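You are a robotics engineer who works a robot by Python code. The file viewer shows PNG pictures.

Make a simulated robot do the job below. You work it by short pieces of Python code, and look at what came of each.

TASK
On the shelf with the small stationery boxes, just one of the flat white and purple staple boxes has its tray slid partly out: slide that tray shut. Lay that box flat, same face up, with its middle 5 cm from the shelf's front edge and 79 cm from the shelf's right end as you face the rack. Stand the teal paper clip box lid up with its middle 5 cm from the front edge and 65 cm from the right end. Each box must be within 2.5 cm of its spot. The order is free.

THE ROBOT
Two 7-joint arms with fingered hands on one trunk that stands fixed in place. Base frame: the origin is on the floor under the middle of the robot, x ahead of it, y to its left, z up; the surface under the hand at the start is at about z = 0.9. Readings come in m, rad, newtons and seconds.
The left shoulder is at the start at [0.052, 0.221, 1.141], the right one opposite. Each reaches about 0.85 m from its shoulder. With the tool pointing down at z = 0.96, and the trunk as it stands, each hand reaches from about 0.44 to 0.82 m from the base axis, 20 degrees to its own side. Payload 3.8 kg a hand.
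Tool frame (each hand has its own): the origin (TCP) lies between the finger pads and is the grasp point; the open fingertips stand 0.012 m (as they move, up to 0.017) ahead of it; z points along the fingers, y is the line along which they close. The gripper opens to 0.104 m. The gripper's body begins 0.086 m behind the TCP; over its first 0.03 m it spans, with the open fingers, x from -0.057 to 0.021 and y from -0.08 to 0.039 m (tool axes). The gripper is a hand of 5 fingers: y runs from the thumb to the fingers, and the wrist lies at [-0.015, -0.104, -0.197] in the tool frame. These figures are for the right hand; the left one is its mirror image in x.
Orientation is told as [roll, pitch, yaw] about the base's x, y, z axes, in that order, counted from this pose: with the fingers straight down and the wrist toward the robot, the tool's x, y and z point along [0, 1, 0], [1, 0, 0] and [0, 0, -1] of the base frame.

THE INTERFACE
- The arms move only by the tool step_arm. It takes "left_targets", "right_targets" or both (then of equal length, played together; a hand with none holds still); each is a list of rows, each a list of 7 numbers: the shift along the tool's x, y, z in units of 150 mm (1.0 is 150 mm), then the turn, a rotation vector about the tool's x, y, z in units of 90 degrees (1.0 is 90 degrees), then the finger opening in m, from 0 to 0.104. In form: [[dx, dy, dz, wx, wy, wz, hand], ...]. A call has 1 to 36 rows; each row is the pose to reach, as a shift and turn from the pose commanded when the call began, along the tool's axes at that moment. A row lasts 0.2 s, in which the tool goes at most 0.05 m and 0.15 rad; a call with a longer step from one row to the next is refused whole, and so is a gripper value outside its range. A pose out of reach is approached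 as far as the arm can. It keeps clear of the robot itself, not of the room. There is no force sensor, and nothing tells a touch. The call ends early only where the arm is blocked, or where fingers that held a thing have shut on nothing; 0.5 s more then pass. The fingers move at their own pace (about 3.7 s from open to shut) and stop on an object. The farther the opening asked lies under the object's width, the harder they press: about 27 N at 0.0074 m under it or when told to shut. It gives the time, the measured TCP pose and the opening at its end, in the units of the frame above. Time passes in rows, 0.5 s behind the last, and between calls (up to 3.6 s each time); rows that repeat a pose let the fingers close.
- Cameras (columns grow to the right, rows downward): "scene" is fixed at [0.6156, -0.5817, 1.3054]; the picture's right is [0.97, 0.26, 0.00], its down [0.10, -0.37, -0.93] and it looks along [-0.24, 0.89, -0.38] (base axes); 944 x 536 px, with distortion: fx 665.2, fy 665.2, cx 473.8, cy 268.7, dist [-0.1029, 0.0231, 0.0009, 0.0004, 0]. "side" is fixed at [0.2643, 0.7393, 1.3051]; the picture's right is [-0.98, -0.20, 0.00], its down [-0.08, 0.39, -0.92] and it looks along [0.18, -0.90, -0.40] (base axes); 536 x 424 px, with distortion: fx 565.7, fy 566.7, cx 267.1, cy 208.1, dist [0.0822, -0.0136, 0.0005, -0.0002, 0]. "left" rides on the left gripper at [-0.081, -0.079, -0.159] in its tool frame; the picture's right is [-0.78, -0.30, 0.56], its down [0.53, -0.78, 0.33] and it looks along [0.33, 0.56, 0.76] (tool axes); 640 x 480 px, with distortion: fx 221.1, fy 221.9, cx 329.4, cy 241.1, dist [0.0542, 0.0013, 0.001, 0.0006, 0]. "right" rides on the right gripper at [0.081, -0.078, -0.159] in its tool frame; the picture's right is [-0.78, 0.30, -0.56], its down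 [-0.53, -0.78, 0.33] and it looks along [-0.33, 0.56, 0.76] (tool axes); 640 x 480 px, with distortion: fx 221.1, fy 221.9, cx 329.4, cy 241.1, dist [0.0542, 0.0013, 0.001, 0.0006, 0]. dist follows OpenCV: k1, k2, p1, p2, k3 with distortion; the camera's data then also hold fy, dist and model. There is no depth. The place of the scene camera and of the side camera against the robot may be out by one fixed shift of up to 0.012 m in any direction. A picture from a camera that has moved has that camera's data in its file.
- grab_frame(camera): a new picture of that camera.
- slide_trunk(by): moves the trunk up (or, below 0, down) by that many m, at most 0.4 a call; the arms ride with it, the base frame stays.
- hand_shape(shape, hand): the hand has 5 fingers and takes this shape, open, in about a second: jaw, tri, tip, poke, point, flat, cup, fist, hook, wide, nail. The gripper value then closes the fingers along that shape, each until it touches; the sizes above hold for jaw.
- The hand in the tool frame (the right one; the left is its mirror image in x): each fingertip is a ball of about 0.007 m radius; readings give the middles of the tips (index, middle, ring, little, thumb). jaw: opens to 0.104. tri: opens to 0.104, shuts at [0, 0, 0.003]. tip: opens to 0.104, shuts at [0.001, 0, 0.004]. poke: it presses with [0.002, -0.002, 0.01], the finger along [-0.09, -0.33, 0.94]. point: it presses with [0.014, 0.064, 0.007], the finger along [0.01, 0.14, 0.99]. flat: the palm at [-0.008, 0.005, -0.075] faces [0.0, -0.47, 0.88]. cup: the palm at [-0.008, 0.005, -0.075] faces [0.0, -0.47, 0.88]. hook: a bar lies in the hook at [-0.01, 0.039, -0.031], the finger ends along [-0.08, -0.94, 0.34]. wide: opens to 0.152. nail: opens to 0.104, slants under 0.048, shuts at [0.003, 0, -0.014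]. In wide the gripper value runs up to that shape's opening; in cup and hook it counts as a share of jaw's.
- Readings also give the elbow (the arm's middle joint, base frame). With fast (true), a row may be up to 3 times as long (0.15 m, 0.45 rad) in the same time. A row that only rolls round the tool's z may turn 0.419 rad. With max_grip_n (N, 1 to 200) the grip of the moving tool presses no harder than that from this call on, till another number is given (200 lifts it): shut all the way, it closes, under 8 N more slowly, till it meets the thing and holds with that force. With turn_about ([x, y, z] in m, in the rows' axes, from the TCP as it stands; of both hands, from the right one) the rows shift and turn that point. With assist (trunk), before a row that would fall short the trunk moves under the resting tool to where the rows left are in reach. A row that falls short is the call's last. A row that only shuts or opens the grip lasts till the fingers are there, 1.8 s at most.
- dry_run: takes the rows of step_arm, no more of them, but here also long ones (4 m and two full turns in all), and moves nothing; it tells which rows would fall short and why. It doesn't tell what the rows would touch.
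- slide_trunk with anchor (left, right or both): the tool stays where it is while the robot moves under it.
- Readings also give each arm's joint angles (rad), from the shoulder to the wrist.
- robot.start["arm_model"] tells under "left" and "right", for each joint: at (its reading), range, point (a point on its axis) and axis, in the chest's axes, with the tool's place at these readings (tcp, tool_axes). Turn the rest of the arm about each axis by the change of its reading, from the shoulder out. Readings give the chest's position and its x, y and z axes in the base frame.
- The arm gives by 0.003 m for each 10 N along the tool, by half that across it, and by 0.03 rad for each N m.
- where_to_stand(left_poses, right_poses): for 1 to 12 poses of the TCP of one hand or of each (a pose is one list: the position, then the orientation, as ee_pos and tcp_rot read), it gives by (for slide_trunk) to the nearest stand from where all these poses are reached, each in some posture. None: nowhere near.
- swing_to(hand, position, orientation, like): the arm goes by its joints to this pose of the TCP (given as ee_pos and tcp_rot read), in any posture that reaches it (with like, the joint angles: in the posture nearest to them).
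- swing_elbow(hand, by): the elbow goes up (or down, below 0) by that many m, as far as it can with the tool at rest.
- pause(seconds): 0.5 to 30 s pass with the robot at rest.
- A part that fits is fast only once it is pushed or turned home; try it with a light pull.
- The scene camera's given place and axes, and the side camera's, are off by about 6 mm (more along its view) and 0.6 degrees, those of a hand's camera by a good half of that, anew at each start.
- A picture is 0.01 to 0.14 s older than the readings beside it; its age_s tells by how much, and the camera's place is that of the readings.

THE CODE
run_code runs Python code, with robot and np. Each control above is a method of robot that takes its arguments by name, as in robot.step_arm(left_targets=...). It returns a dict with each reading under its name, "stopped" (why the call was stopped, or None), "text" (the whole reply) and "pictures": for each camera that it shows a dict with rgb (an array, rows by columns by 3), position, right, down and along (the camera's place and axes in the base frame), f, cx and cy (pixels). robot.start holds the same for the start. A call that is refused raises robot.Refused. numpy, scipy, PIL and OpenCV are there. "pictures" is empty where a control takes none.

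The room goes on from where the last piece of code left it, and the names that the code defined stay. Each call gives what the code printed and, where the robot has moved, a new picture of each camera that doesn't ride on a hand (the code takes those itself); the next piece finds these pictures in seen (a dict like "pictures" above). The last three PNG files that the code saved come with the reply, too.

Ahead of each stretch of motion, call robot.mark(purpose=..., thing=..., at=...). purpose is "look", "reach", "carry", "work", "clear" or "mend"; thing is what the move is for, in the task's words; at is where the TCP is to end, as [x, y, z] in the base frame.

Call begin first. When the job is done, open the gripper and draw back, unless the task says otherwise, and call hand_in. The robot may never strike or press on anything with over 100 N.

Request:
begin()

```text
The code runs in /workdir/runs/start0.
clock: 0.0
left_ee_pos: [0.4422, 0.2248, 1.1319]
left_tcp_rot: [0.0, 0.003, 0.003]
left_finger_gap: 0.1037
left_shape: jaw
left_fingertips: [[-0.0052, 0.0585, 0.0019], [0.0116, 0.0587, 0.0043], [0.028, 0.0597, 0.0003], [0.0437, 0.0576, -0.019], [0.0001, -0.059, 0.0021]]
left_joint angles: [1.323, 0.911, -0.454, 2.169, 1.173, -2.011, 0.829]
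left_elbow: [0.2377, 0.4438, 1.0901]
right_ee_pos: [0.4141, -0.1181, 1.1615]
right_tcp_rot: [0.0, 0.001, -0.001]
right_finger_gap: 0.1037
right_shape: jaw
right_fingertips: [[0.0057, 0.0585, 0.0036], [-0.0107, 0.0592, 0.0044], [-0.0272, 0.0593, 0.0], [-0.0433, 0.0573, -0.0186], [0.0004, -0.0584, 0.0014]]
right_joint angles: [1.768, 0.745, -0.874, 2.15, 1.33, -2.011, 1.199]
right_elbow: [0.2823, -0.4004, 1.1699]
trunk travel left (down, up): [-0.219, 0.237]
chest position: [0.0132, 0.0015, 1.1464]
chest axes: [[0.989, 0.0, -0.148], [0.0, 1.0, 0.0], [0.148, 0.0, 0.989]]
at 0 s; pictures: scene, side
```

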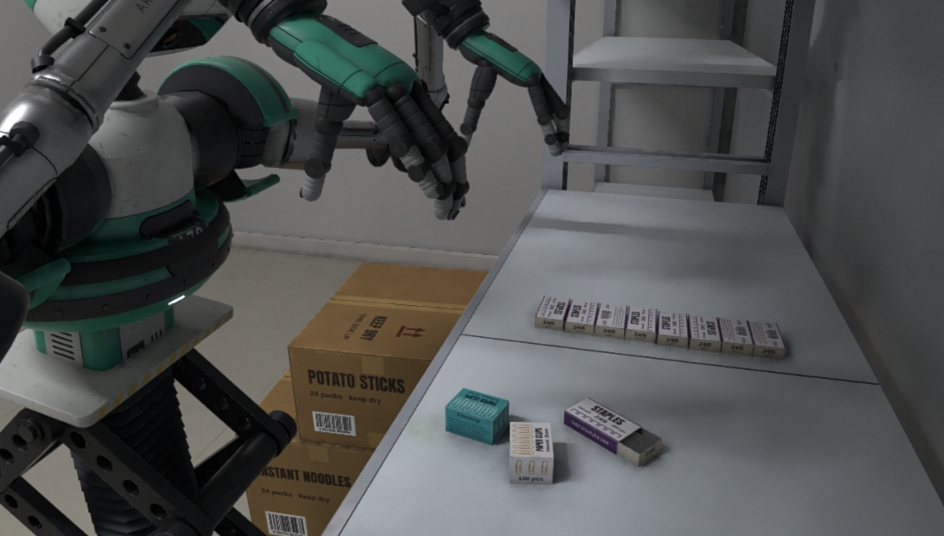

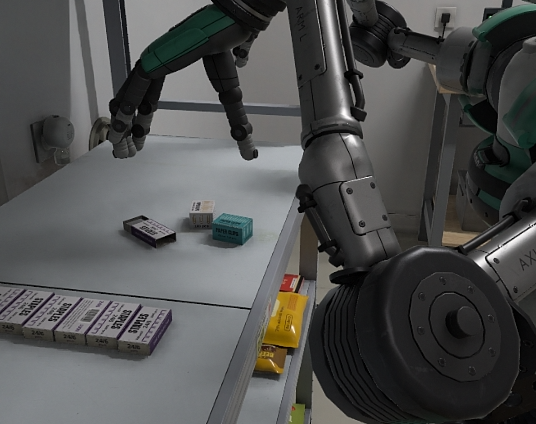

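```python
from PIL import Image
import cv2
print(robot.start.keys())
P={}
for c in ['scene','side','left','right']:
    r=robot.grab_frame(camera=c)
    p=r['pictures'][c]; P[c]=p
    print(c,{k:(v if k!='rgb' else v.shape) for k,v in p.items()})
    Image.fromarray(p['rgb']).save(f'{c}0.png')
print(robot.start['arm_model'])
print([m for m in dir(robot) if not m.startswith('_')])
Image.fromarray(P['scene']['rgb']).crop((420,360,700,510)).resize((1400,750),Image.BICUBIC).save('a.png')
Image.fromarray(P['left']['rgb']).resize((1280,960),Image.BICUBIC).save('b.png')
Image.fromarray(P['right']['rgb']).resize((1280,960),Image.BICUBIC).save('c.png')
```

```text
dict_keys(['stopped', 'text', 'clock', 'left_ee_pos', 'left_tcp_rot', 'left_finger_gap', 'left_shape', 'left_fingertips', 'left_joint angles', 'left_elbow', 'right_ee_pos', 'right_tcp_rot', 'right_finger_gap', 'right_shape', 'right_fingertips', 'right_joint angles', 'right_elbow', 'trunk travel left (down, up)', 'chest position', 'chest axes', 'pictures', 'arm_model'])
scene {'position': array([ 0.6156, -0.5817,  1.3054]), 'right': array([0.9669, 0.2553, 0.    ]), 'down': array([ 0.0967, -0.3662, -0.9255]), 'along': array([-0.2363,  0.8949, -0.3787]), 'f': 665.2, 'cx': 473.8, 'cy': 268.7, 'fy': 665.2, 'dist': array([-0.1029,  0.0231,  0.0009,  0.0004,  0.    ]), 'model': 'radial', 'age_s': 0.056, 'rgb': (536, 944, 3)}
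side {'position': array([0.2643, 0.7393, 1.3051]), 'right': array([-0.9807, -0.1957,  0.    ]), 'down': array([-0.0775,  0.3885, -0.9182]), 'along': array([ 0.1797, -0.9004, -0.3962]), 'f': 565.7, 'cx': 267.1, 'cy': 208.1, 'fy': 566.7, 'dist': array([ 0.0822, -0.0136,  0.0005, -0.0002,  0.    ]), 'model': 'radial', 'age_s': 0.092, 'rgb': (424, 536, 3)}
left {'position': array([0.3645, 0.1442, 1.29  ]), 'right': array([-0.2963, -0.7762, -0.5565]), 'down': array([-0.7783,  0.5339, -0.3304]), 'along': array([ 0.5536,  0.3353, -0.7624]), 'f': 221.1, 'cx': 329.4, 'cy': 241.1, 'fy': 221.9, 'dist': array([0.0542, 0.0013, 0.001 , 0.0006, 0.    ]), 'model': 'radial', 'age_s': 0.028, 'rgb': (480, 640, 3)}
right {'position': array([ 0.3358, -0.0368,  1.3201]), 'right': array([ 0.2956, -0.7761,  0.557 ]), 'down': array([-0.777 , -0.5345, -0.3326]), 'along': array([ 0.5559, -0.3345, -0.761 ]), 'f': 221.1, 'cx': 329.4, 'cy': 241.1, 'fy': 221.9, 'dist': array([0.0542, 0.0013, 0.001 , 0.0006, 0.    ]), 'model': 'radial', 'age_s': 0.044, 'rgb': (480, 640, 3)}
{'left': {'at': [1.32226, 0.91106, -0.45448, 2.16875, 1.17251, -2.0101, 0.8299], 'range': [[-1.15192, 2.96706], [-0.40143, 2.56563], [-2.56563, 2.56563], [0.03491, 2.51327], [-2.86234, 2.86234], [-2.00713, 2.00713], [-3.00197, 3.00197]], 'point': [[0.0397, 0.152, 0.0002], [0.0397, 0.2211, 0.0002], [0.0917, 0.2903, -0.013], [0.2296, 0.4439, -0.0205], [0.2667, 0.3887, 0.0659], [0.2948, 0.2399, 0.2297], [0.334, 0.2399, 0.1911]], 'axis': [[0.0, -1.0, 0.0], [0.2458, 0.0, 0.9693], [-0.5941, -0.7902, 0.1506], [0.5803, -0.5506, -0.6001], [-0.1261, 0.6672, -0.7341], [-0.5166, -0.6759, -0.5256], [-0.7129, -0.0005, 0.7013]], 'slides': [False, False, False, False, False, False, False], 'tcp': [0.4272, 0.2249, 0.05], 'tool_axes': [[-0.0012, 1.0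, -0.0006], [0.9891, 0.0013, 0.1473], [0.1473, -0.0004, -0.9891]]}, 'right': {'at': [1.76837, 0.74456, -0.87528, 2.1499, 1.33029, -2.0101, 1.19939], 'range': [[-1.15192, 2.96706], [-0.40143, 2.56563], [-2.56563, 2.56563], [0.03491, 2.51327], [-2.86234, 2.86234], [-2.00713, 2.00713], [-3.00197, 3.00197]], 'point': [[0.0397, -0.1521, 0.0002], [0.0397, -0.2211, 0.0002], [0.1028, -0.2805, 0.0129], [0.2616, -0.4023, 0.064], [0.278, -0.3215, 0.1353], [0.2617, -0.1334, 0.254], [0.3009, -0.1334, 0.2155]], 'axis': [[0.0, -1.0, 0.0], [0.1965, 0.0, -0.9805], [0.721, -0.6777, 0.1445], [-0.5767, -0.4713, 0.6673], [-0.0731, 0.8433, 0.5324], [0.653, -0.363, 0.6647], [0.7134, 0.0, -0.7008]], 'slides': [False, False, False, False, False, False, False], 'tcp': [0.3942, -0.1184, 0.0744], 'tool_axes': [[0.0001, 1.0, 0.0001], [0.989, -0.0001, 0.148], [0.148, 0.0001, -0.989]]}}
['Refused', 'start']
at 0 s; pictures: a.png, b.png, c.png
```

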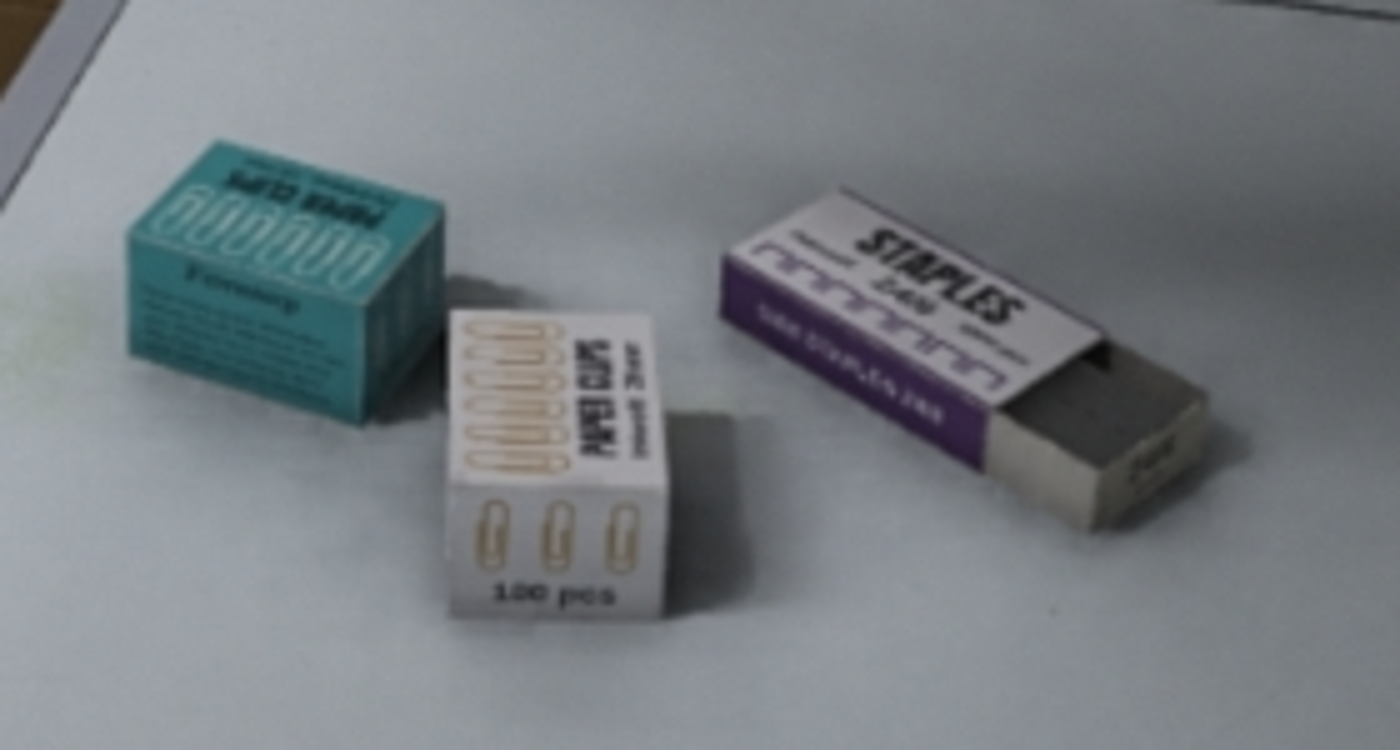

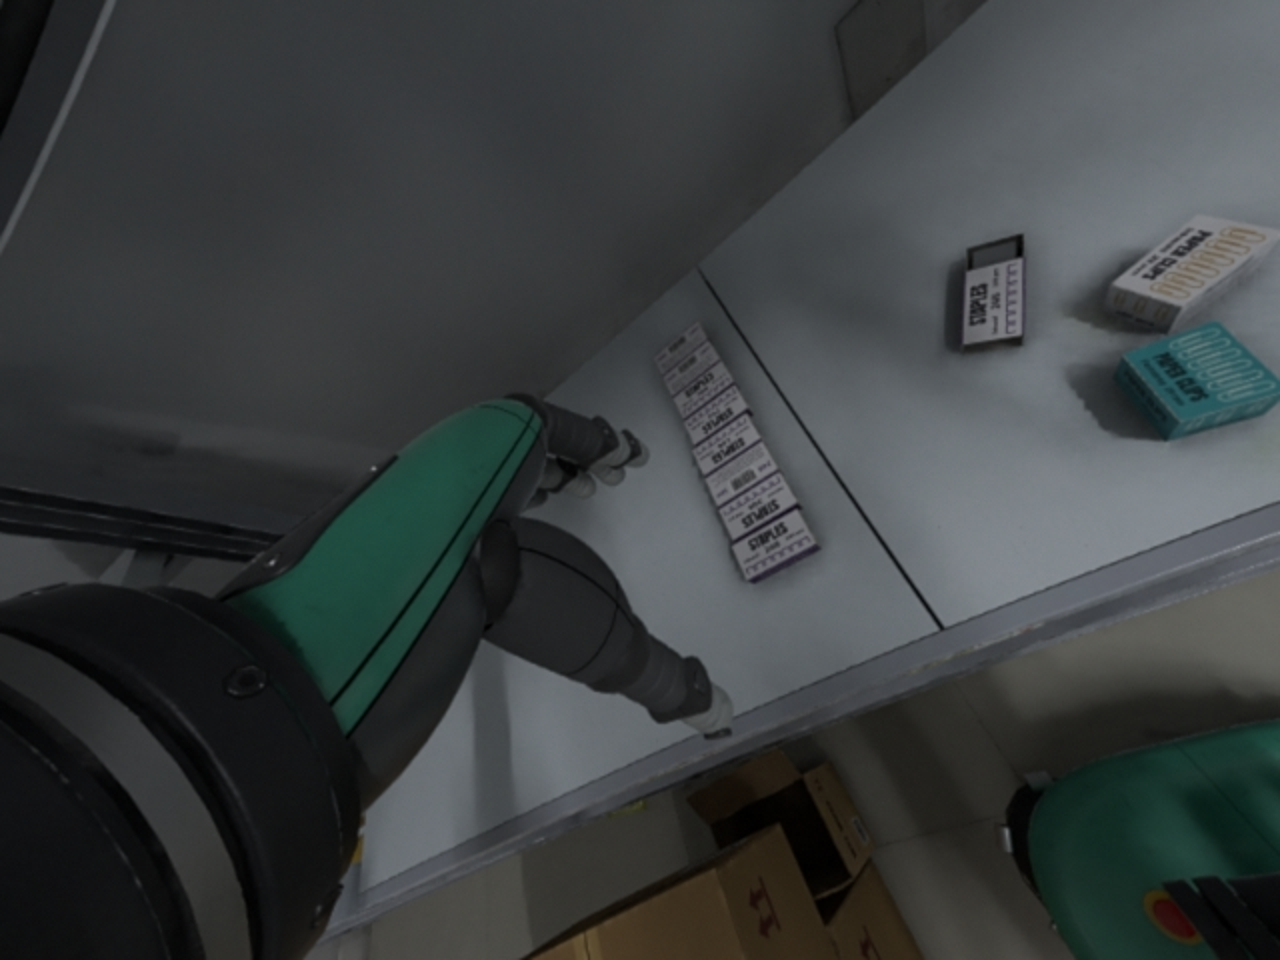

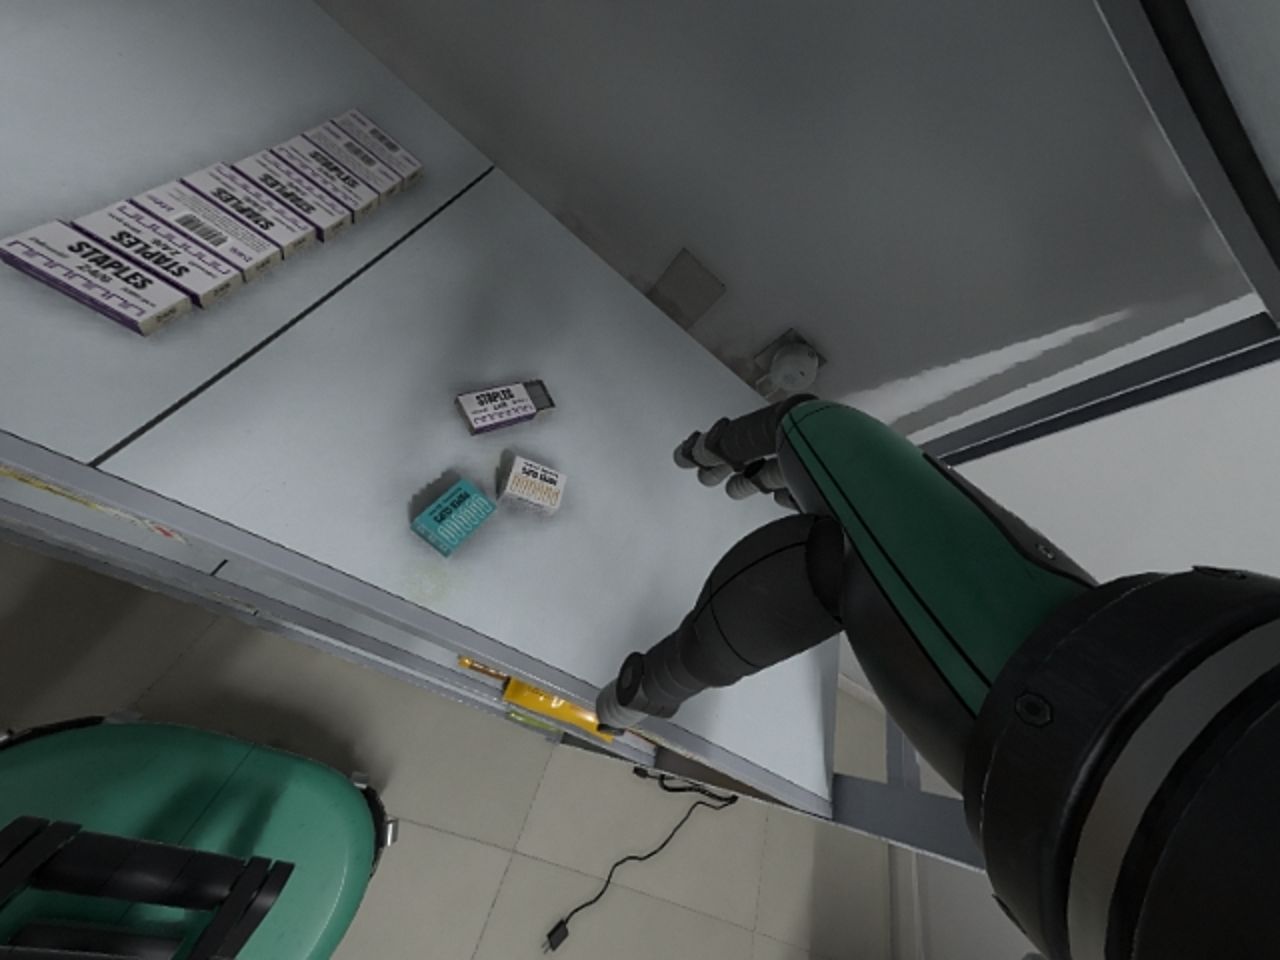

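```python
def K(p): return np.array([[p['f'],0,p['cx']],[0,p['fy'],p['cy']],[0,0,1]])
def Rm(p):
    M=np.array([p['right'],p['down'],p['along']]); U,_,V=np.linalg.svd(M); return U@V
def ray(p,uv):
    n=cv2.undistortPointsIter(np.array([[uv]],float),K(p),np.array(p['dist']),None,None,(3,100,1e-9))[0,0]
    d=Rm(p).T@np.array([n[0],n[1],1]); return d/np.linalg.norm(d)
def onz(p,uv,z):
    d=ray(p,uv); return p['position']+d*(z-p['position'][2])/d[2]
def proj(p,X):
    X=np.atleast_2d(X).astype(float); Xc=(X-p['position'])@Rm(p).T
    return cv2.projectPoints(Xc,np.zeros(3),np.zeros(3),K(p),np.array(p['dist']))[0][:,0]
def tri(obs):
    A=np.zeros((3,3));b=np.zeros(3)
    for p,uv in obs:
        d=ray(p,uv);M=np.eye(3)-np.outer(d,d);A+=M;b+=M@p['position']
    X=np.linalg.solve(A,b)
    return X,[np.round(proj(p,X)[0]-uv,1) for p,uv in obs]
from PIL import ImageDraw
def zoom(p,box,s,name,gain=1.3,step=10,pts=None,lines=None):
    im=Image.fromarray(np.clip(p['rgb'].astype(float)*gain,0,255).astype(np.uint8)).crop(box)
    im=im.resize((im.width*s,im.height*s),Image.BICUBIC); d=ImageDraw.Draw(im)
    f=lambda q:((q[0]-box[0]+.5)*s,(q[1]-box[1]+.5)*s)
    if step:
        for u in range(-(-box[0]//step)*step,box[2],step):
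            x=f((u,0))[0]; d.line([(x,0),(x,8)],fill='yellow'); d.text((x+2,8),str(u),fill='yellow')
            for v in range(-(-box[1]//step)*step,box[3],step):
                x,y=f((u,v)); d.ellipse([x-1,y-1,x+1,y+1],fill='yellow')
        for v in range(-(-box[1]//step)*step,box[3],step):
            y=f((0,v))[1]; d.line([(0,y),(8,y)],fill='yellow'); d.text((10,y-5),str(v),fill='yellow')
    if pts is not None:
        for q in pts:
            x,y=f(q); d.ellipse([x-3,y-3,x+3,y+3],outline='red')
    if lines is not None:
        for L in lines: d.line([f(q) for q in L],fill='red')
    im.save(name); return im
zoom(P['scene'],(435,380,675,495),6,'a.png')
zoom(P['side'],(110,190,270,260),9,'b.png')
zoom(P['right'],(195,175,300,290),9,'c.png')
```

```text
at 0 s; pictures: a.png, b.png, c.png
```

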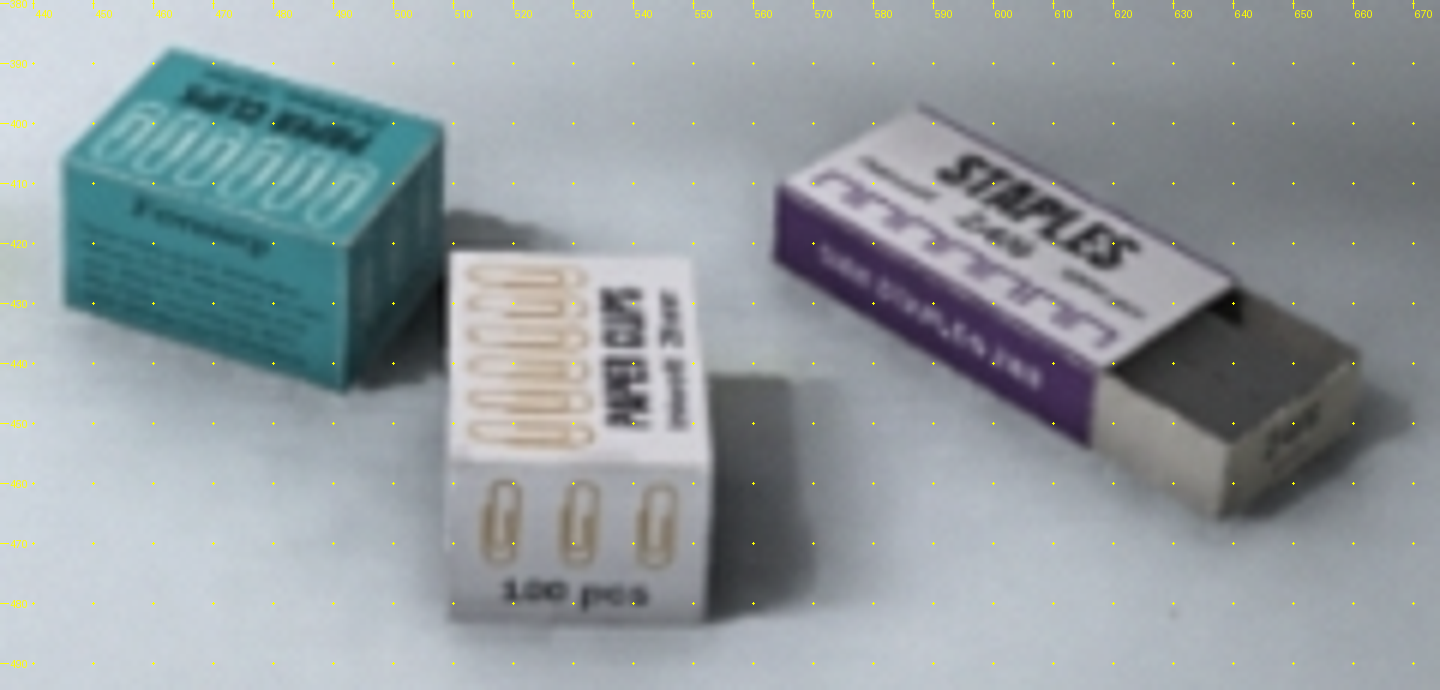

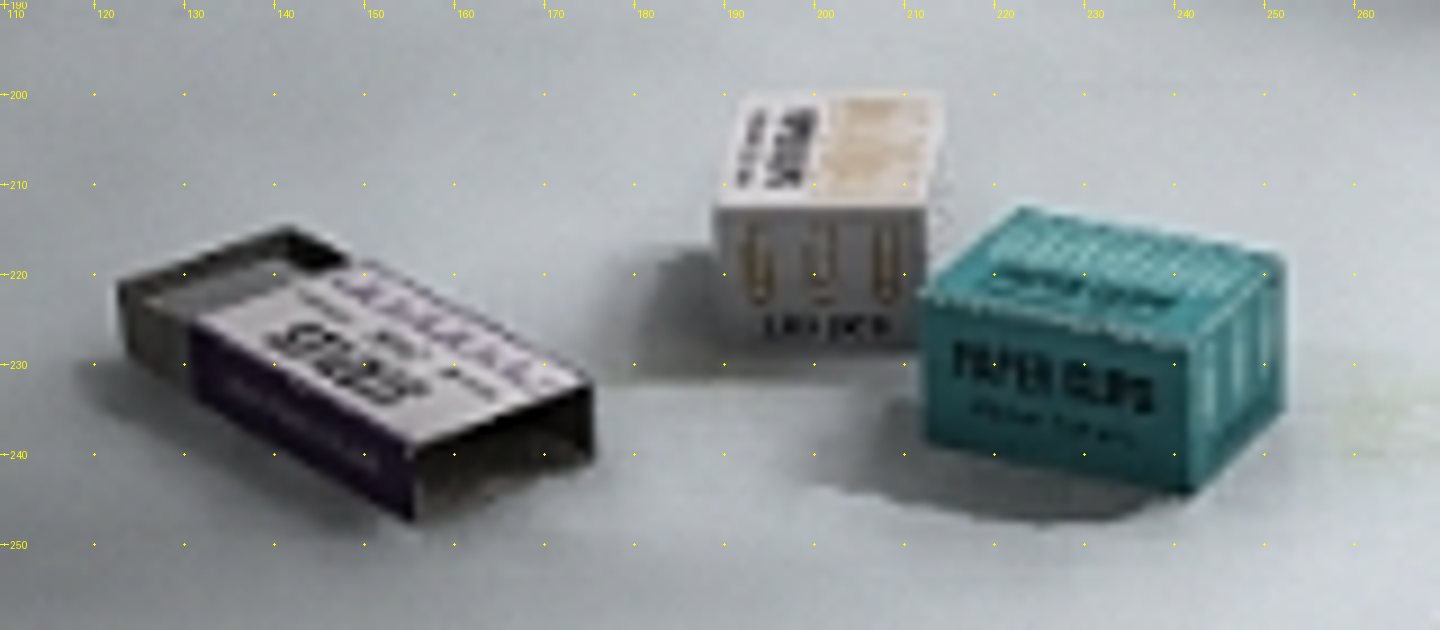

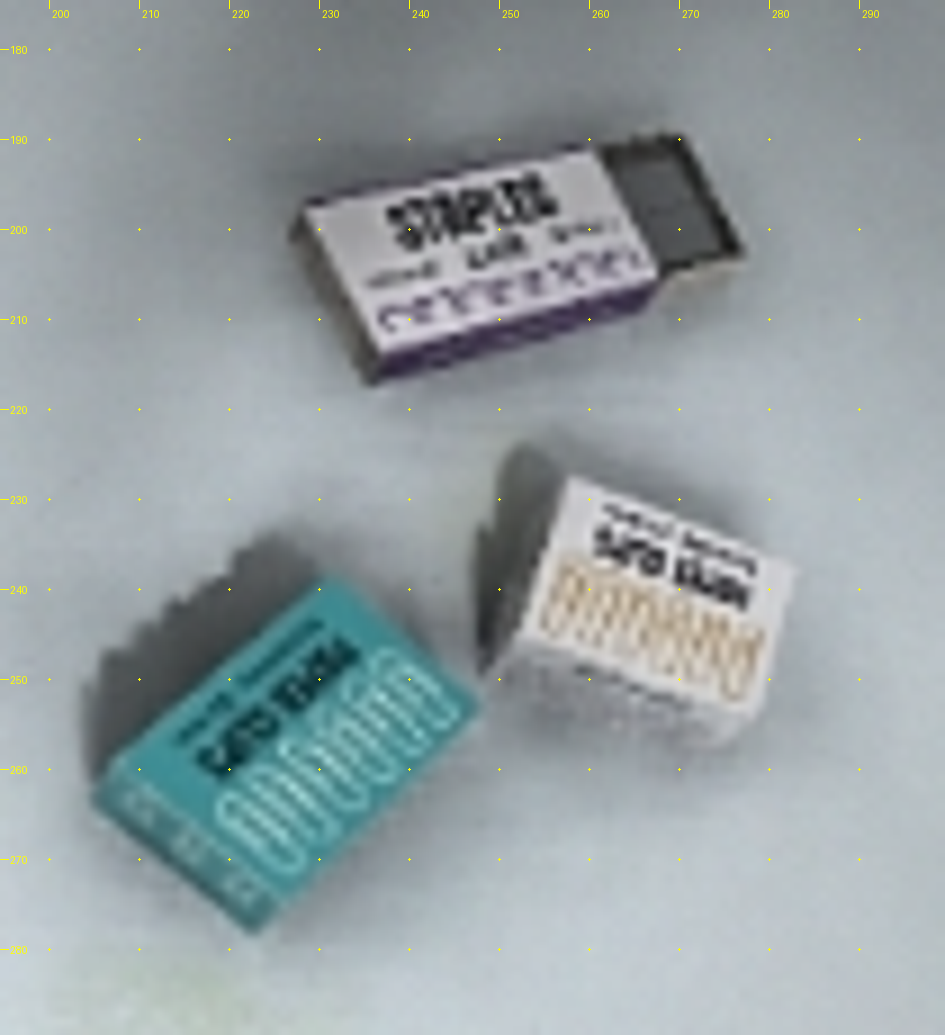

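```python
zoom(P['left'],(465,95,640,230),7,'a.png')
zoom(P['side'],(70,90,330,200),6,'b.png')
zoom(P['right'],(340,300,500,460),7,'c.png')
```

```text
at 0 s; pictures: a.png, b.png, c.png
```

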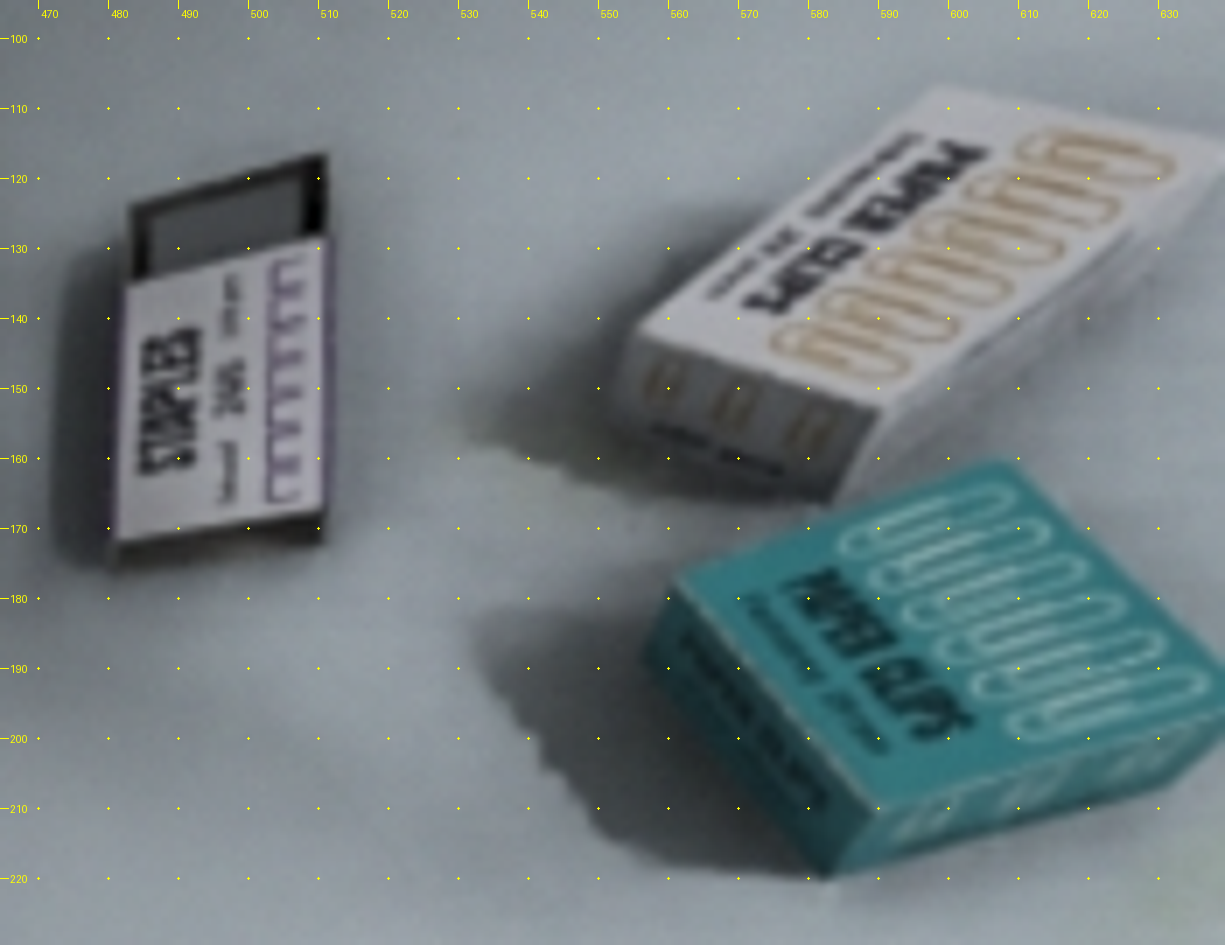

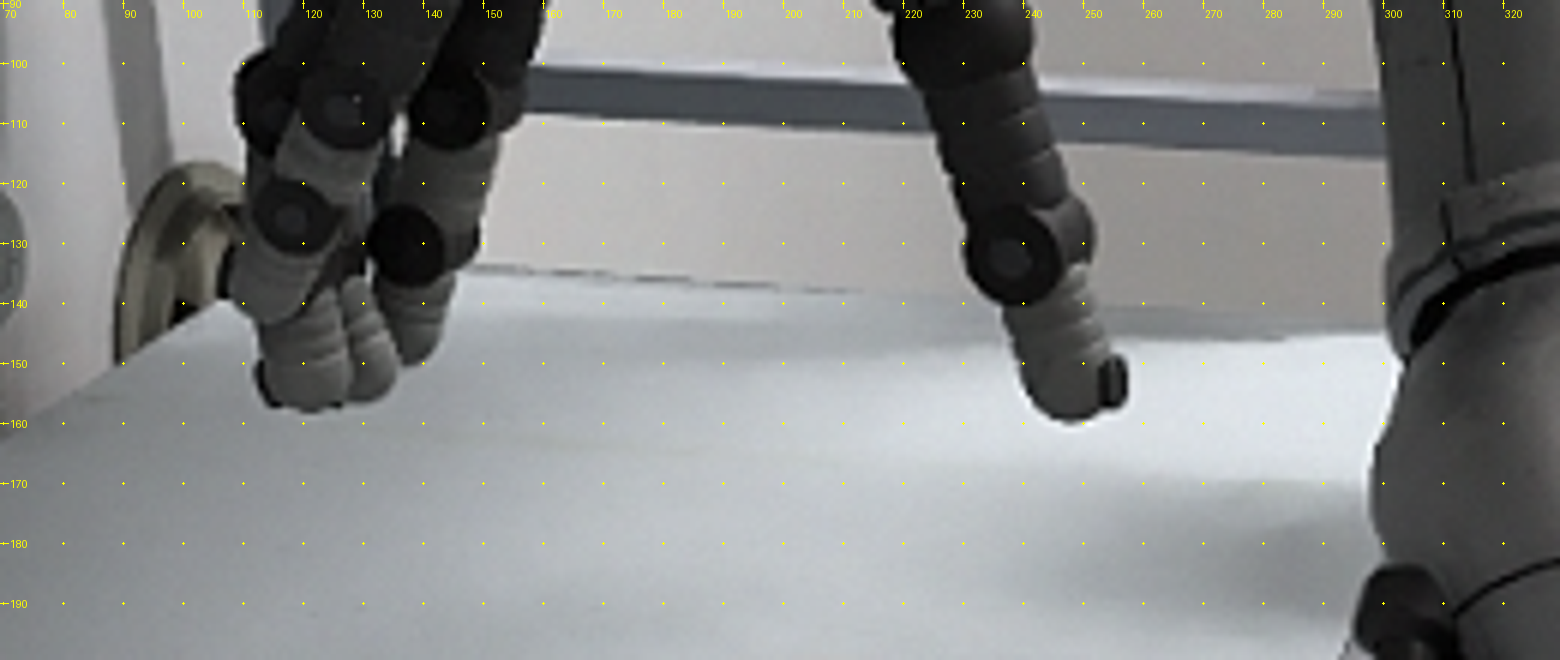

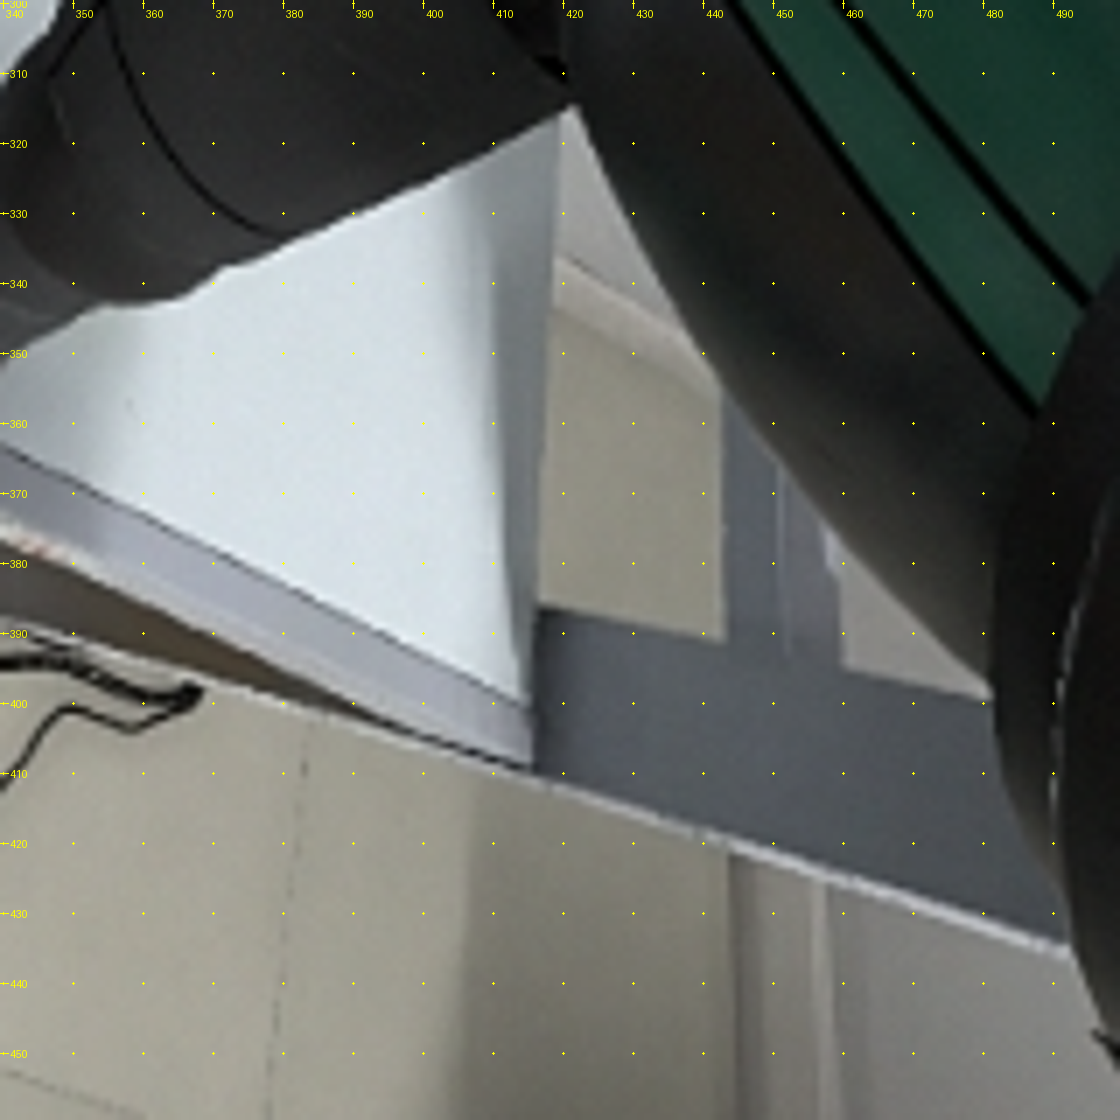

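```python
O={
'A':dict(scene=(563.7,410.3),side=(175.3,232),right=(236.8,213.5),left=(511,167.3)),
'B':dict(scene=(587.5,396.6),side=(155.5,239),right=(228.3,197),left=(480.7,172)),
'C':dict(scene=(641,427.3),side=(130.5,225.3),right=(260.8,190.5),left=(482.3,135)),
'D':dict(scene=(617,441.7),side=(149.5,218.5),right=(268,205.3),left=(512,128)),
'E':dict(scene=(661.7,438.5),side=(122.5,221),right=(270,189.3),left=(483,123.8)),
'F':dict(scene=(639,453.5),side=(141.8,214.5),right=(277.3,202.8),left=(511.3,116.3)),
'Ab':dict(scene=(563.5,423),side=(175.5,240.7),right=(235.5,217.3),left=(510.7,172.5)),
'T1':dict(scene=(445,406),side=(252,218)),
'T2':dict(scene=(462.8,387.3),side=(241.5,228),right=(207.5,259.5),left=(589.5,210.5)),
'T3':dict(scene=(508.3,400.3),side=(211.8,222),right=(231.5,238.3),left=(560.5,177.5)),
'T4':dict(scene=(492.3,420.3),side=(223,212.5),right=(247.7,252.8),left=(608,159.7)),
'T1b':dict(scene=(445.2,430.5),side=(252.3,235),right=(222.8,278.5),left=(631,207)),
'T2b':dict(side=(242,244.7),right=(204.5,263),left=(583,220.3)),
'W1':dict(scene=(509.3,421.5),side=(212.3,212.5),right=(252,245.5),left=(590,152.7)),
'W2':dict(scene=(549.7,422.3),side=(188.8,212.5),right=(257.8,227.5),left=(555.5,142)),
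'W3':dict(scene=(553,456.7),side=(192,200),right=(283,237.7),left=(598,107)),
'W4':dict(scene=(509.3,456),side=(214.5,200),right=(278.5,254)),
}
np.set_printoptions(precision=4,suppress=True,linewidth=160)
for k,o in O.items():
    X,e=tri([(P[c],np.array(uv)) for c,uv in o.items()]); print(k,X,e)
zoom(P['scene'],(420,130,900,410),3,'a.png',step=20)
zoom(P['side'],(0,250,330,424),4,'b.png',step=20)
zoom(P['right'],(0,40,280,300),5,'c.png',step=20)
```

```text
A [ 0.559  -0.0117  0.9193] [array([-0.2, -0.2]), array([0.5, 1.6]), array([-1.2, -0.9]), array([ 2.2, -2.7])]
B [0.5796 0.0175 0.9198] [array([-0.6,  0.4]), array([0.7, 1.5]), array([-1.3, -1.3]), array([ 1.6, -2.6])]
C [ 0.6369 -0.0221  0.919 ] [array([ 0.2, -0. ]), array([0.8, 1.6]), array([-0.8, -1.2]), array([ 1.9, -2.3])]
D [ 0.6158 -0.0507  0.9194] [array([ 0.5, -0.5]), array([1.2, 1.8]), array([-0.5, -1. ]), array([ 1.8, -2.4])]
E [ 0.6561 -0.0354  0.9181] [array([-0.7,  0.4]), array([1. , 1.9]), array([-0.6, -1.7]), array([ 1.9, -2.5])]
F [ 0.6356 -0.0637  0.9188] [array([-0.8, -0.3]), array([0.6, 2. ]), array([-0.5, -1.1]), array([ 2.2, -3. ])]
Ab [ 0.5596 -0.0126  0.904 ] [array([-0.4,  0.2]), array([0.7, 1.5]), array([-1.2, -1.2]), array([ 2.1, -2.6])]
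T1 [ 0.4479 -0.0577  0.9353] [array([-0.1, -0. ]), array([-0.1,  0. ])]
T2 [ 0.4543 -0.018   0.9332] [array([-0.6,  0.3]), array([0.6, 1.5]), array([-1.9, -1.4]), array([ 4. , -3.5])]
T3 [ 0.5047 -0.0289  0.9332] [array([-0.6, -0.1]), array([0.5, 1.8]), array([-1.5, -1.1]), array([ 3.4, -3.7])]
T4 [ 0.4967 -0.0657  0.9336] [array([-0.9, -0.8]), array([0.5, 2. ]), array([-0.6, -0.9]), array([ 3.1, -3.5])]
T1b [ 0.4463 -0.0549  0.9042] [array([-0.5, -0.2]), array([0.4, 1.5]), array([-1.4, -0.9]), array([ 4.3, -3.3])]
T2b [ 0.4541 -0.0174  0.9056] [array([0.4, 1.1]), array([-1.7, -0.4]), array([ 2.4, -2.8])]
W1 [ 0.5136 -0.0642  0.9334] [array([-0.2, -0. ]), array([0.8, 1.7]), array([-0.9, -1.5]), array([ 4.3, -3.3])]
W2 [ 0.5505 -0.0561  0.9335] [array([-0.7, -0.1]), array([0.9, 1.8]), array([-0.8, -1.2]), array([ 2.4, -3.4])]
W3 [ 0.5616 -0.1068  0.9336] [array([-0.5,  0. ]), array([1. , 1.8]), array([-0.7, -1.4]), array([ 3.7, -4. ])]
W4 [ 0.5251 -0.1165  0.935 ] [array([ 0.2, -0.3]), array([0.8, 0.5]), array([ 0.5, -0.5])]
at 0 s; pictures: a.png, b.png, c.png
```

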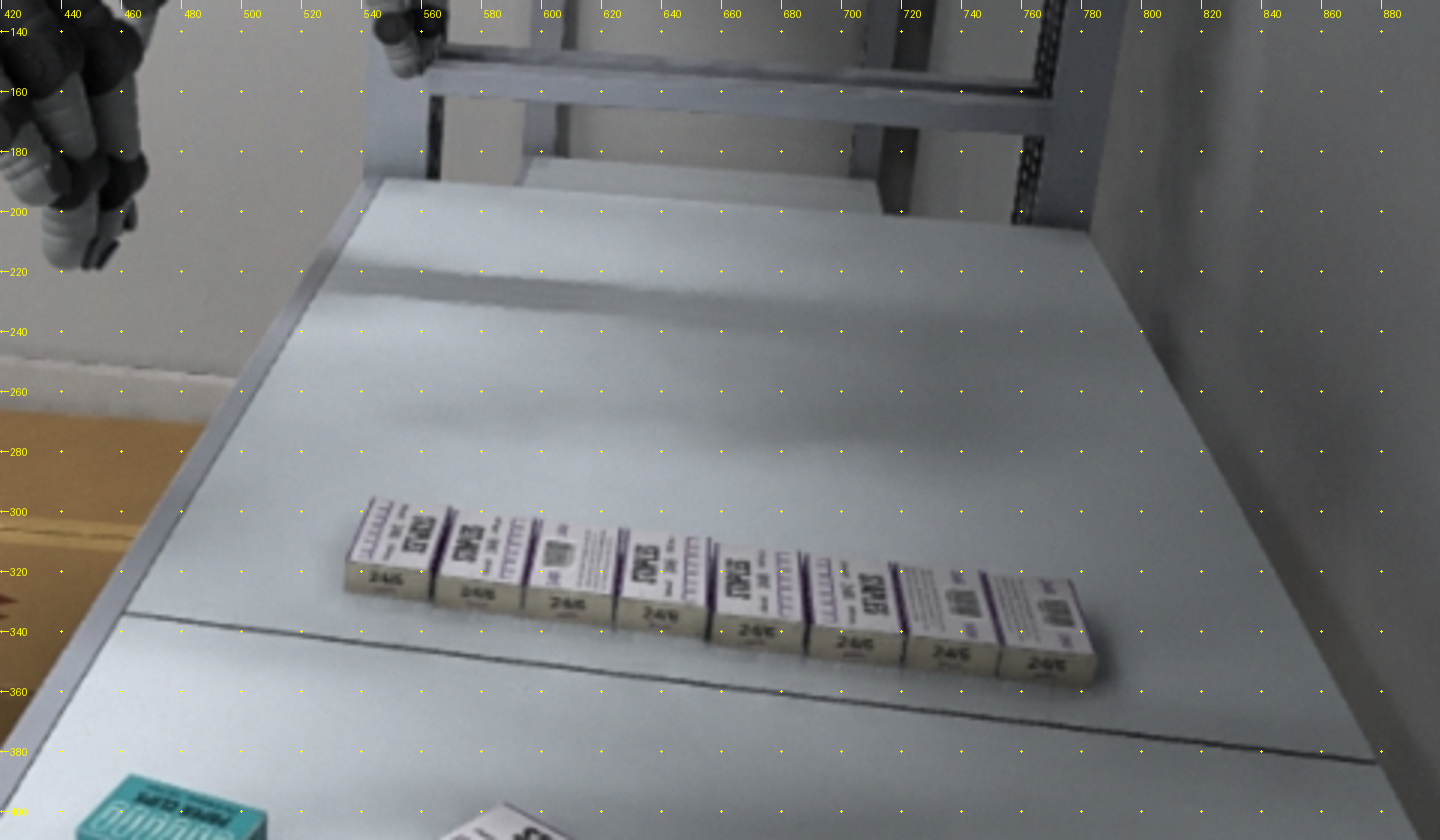

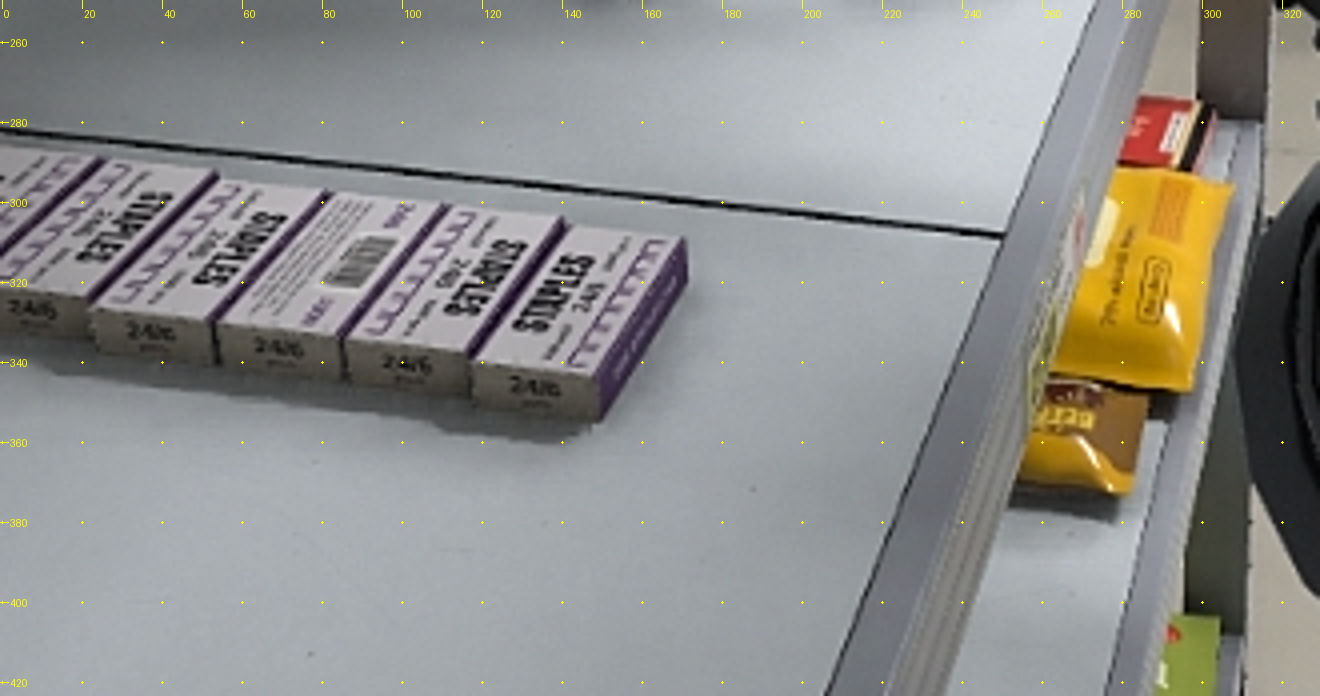

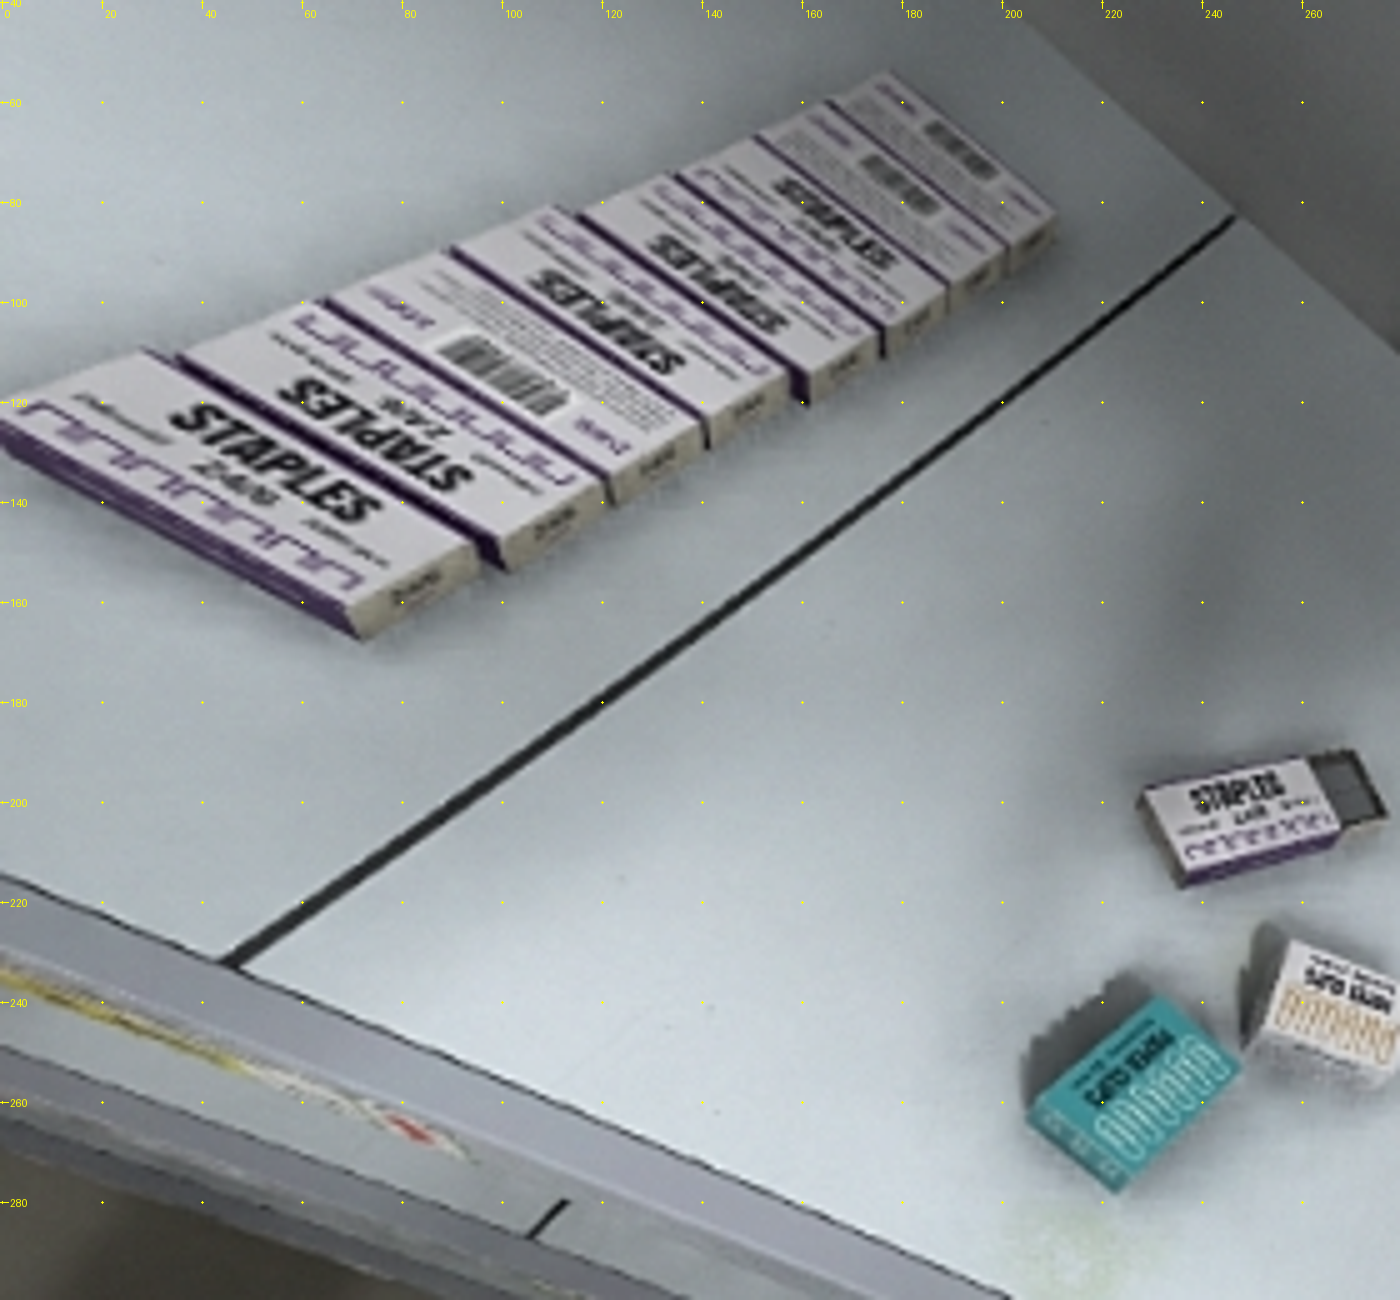

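```python
zoom(P['left'],(290,120,500,380),5,'a.png',step=20)
from scipy.spatial.transform import Rotation as Ro
R0=np.array([[0,1,0],[1,0,0],[0,0,-1]],float).T
def Rt(rpy): return Ro.from_euler('xyz',rpy).as_matrix()@R0
def rpy(R): return Ro.from_matrix(R@R0.T).as_euler('xyz')
def tips(r,h): return np.array(r[h+'_ee_pos'])+np.array(r[h+'_fingertips'])@Rt(r[h+'_tcp_rot']).T
S=robot.start
T=np.vstack([tips(S,'left'),tips(S,'right')])
zoom(P['scene'],(280,90,600,240),5,'b.png',step=20,pts=proj(P['scene'],T),gain=1.7)
zoom(P['side'],(90,20,300,180),6,'c.png',step=20,pts=proj(P['side'],T),gain=1.7)
```

```text
at 0 s; pictures: a.png, b.png, c.png
```

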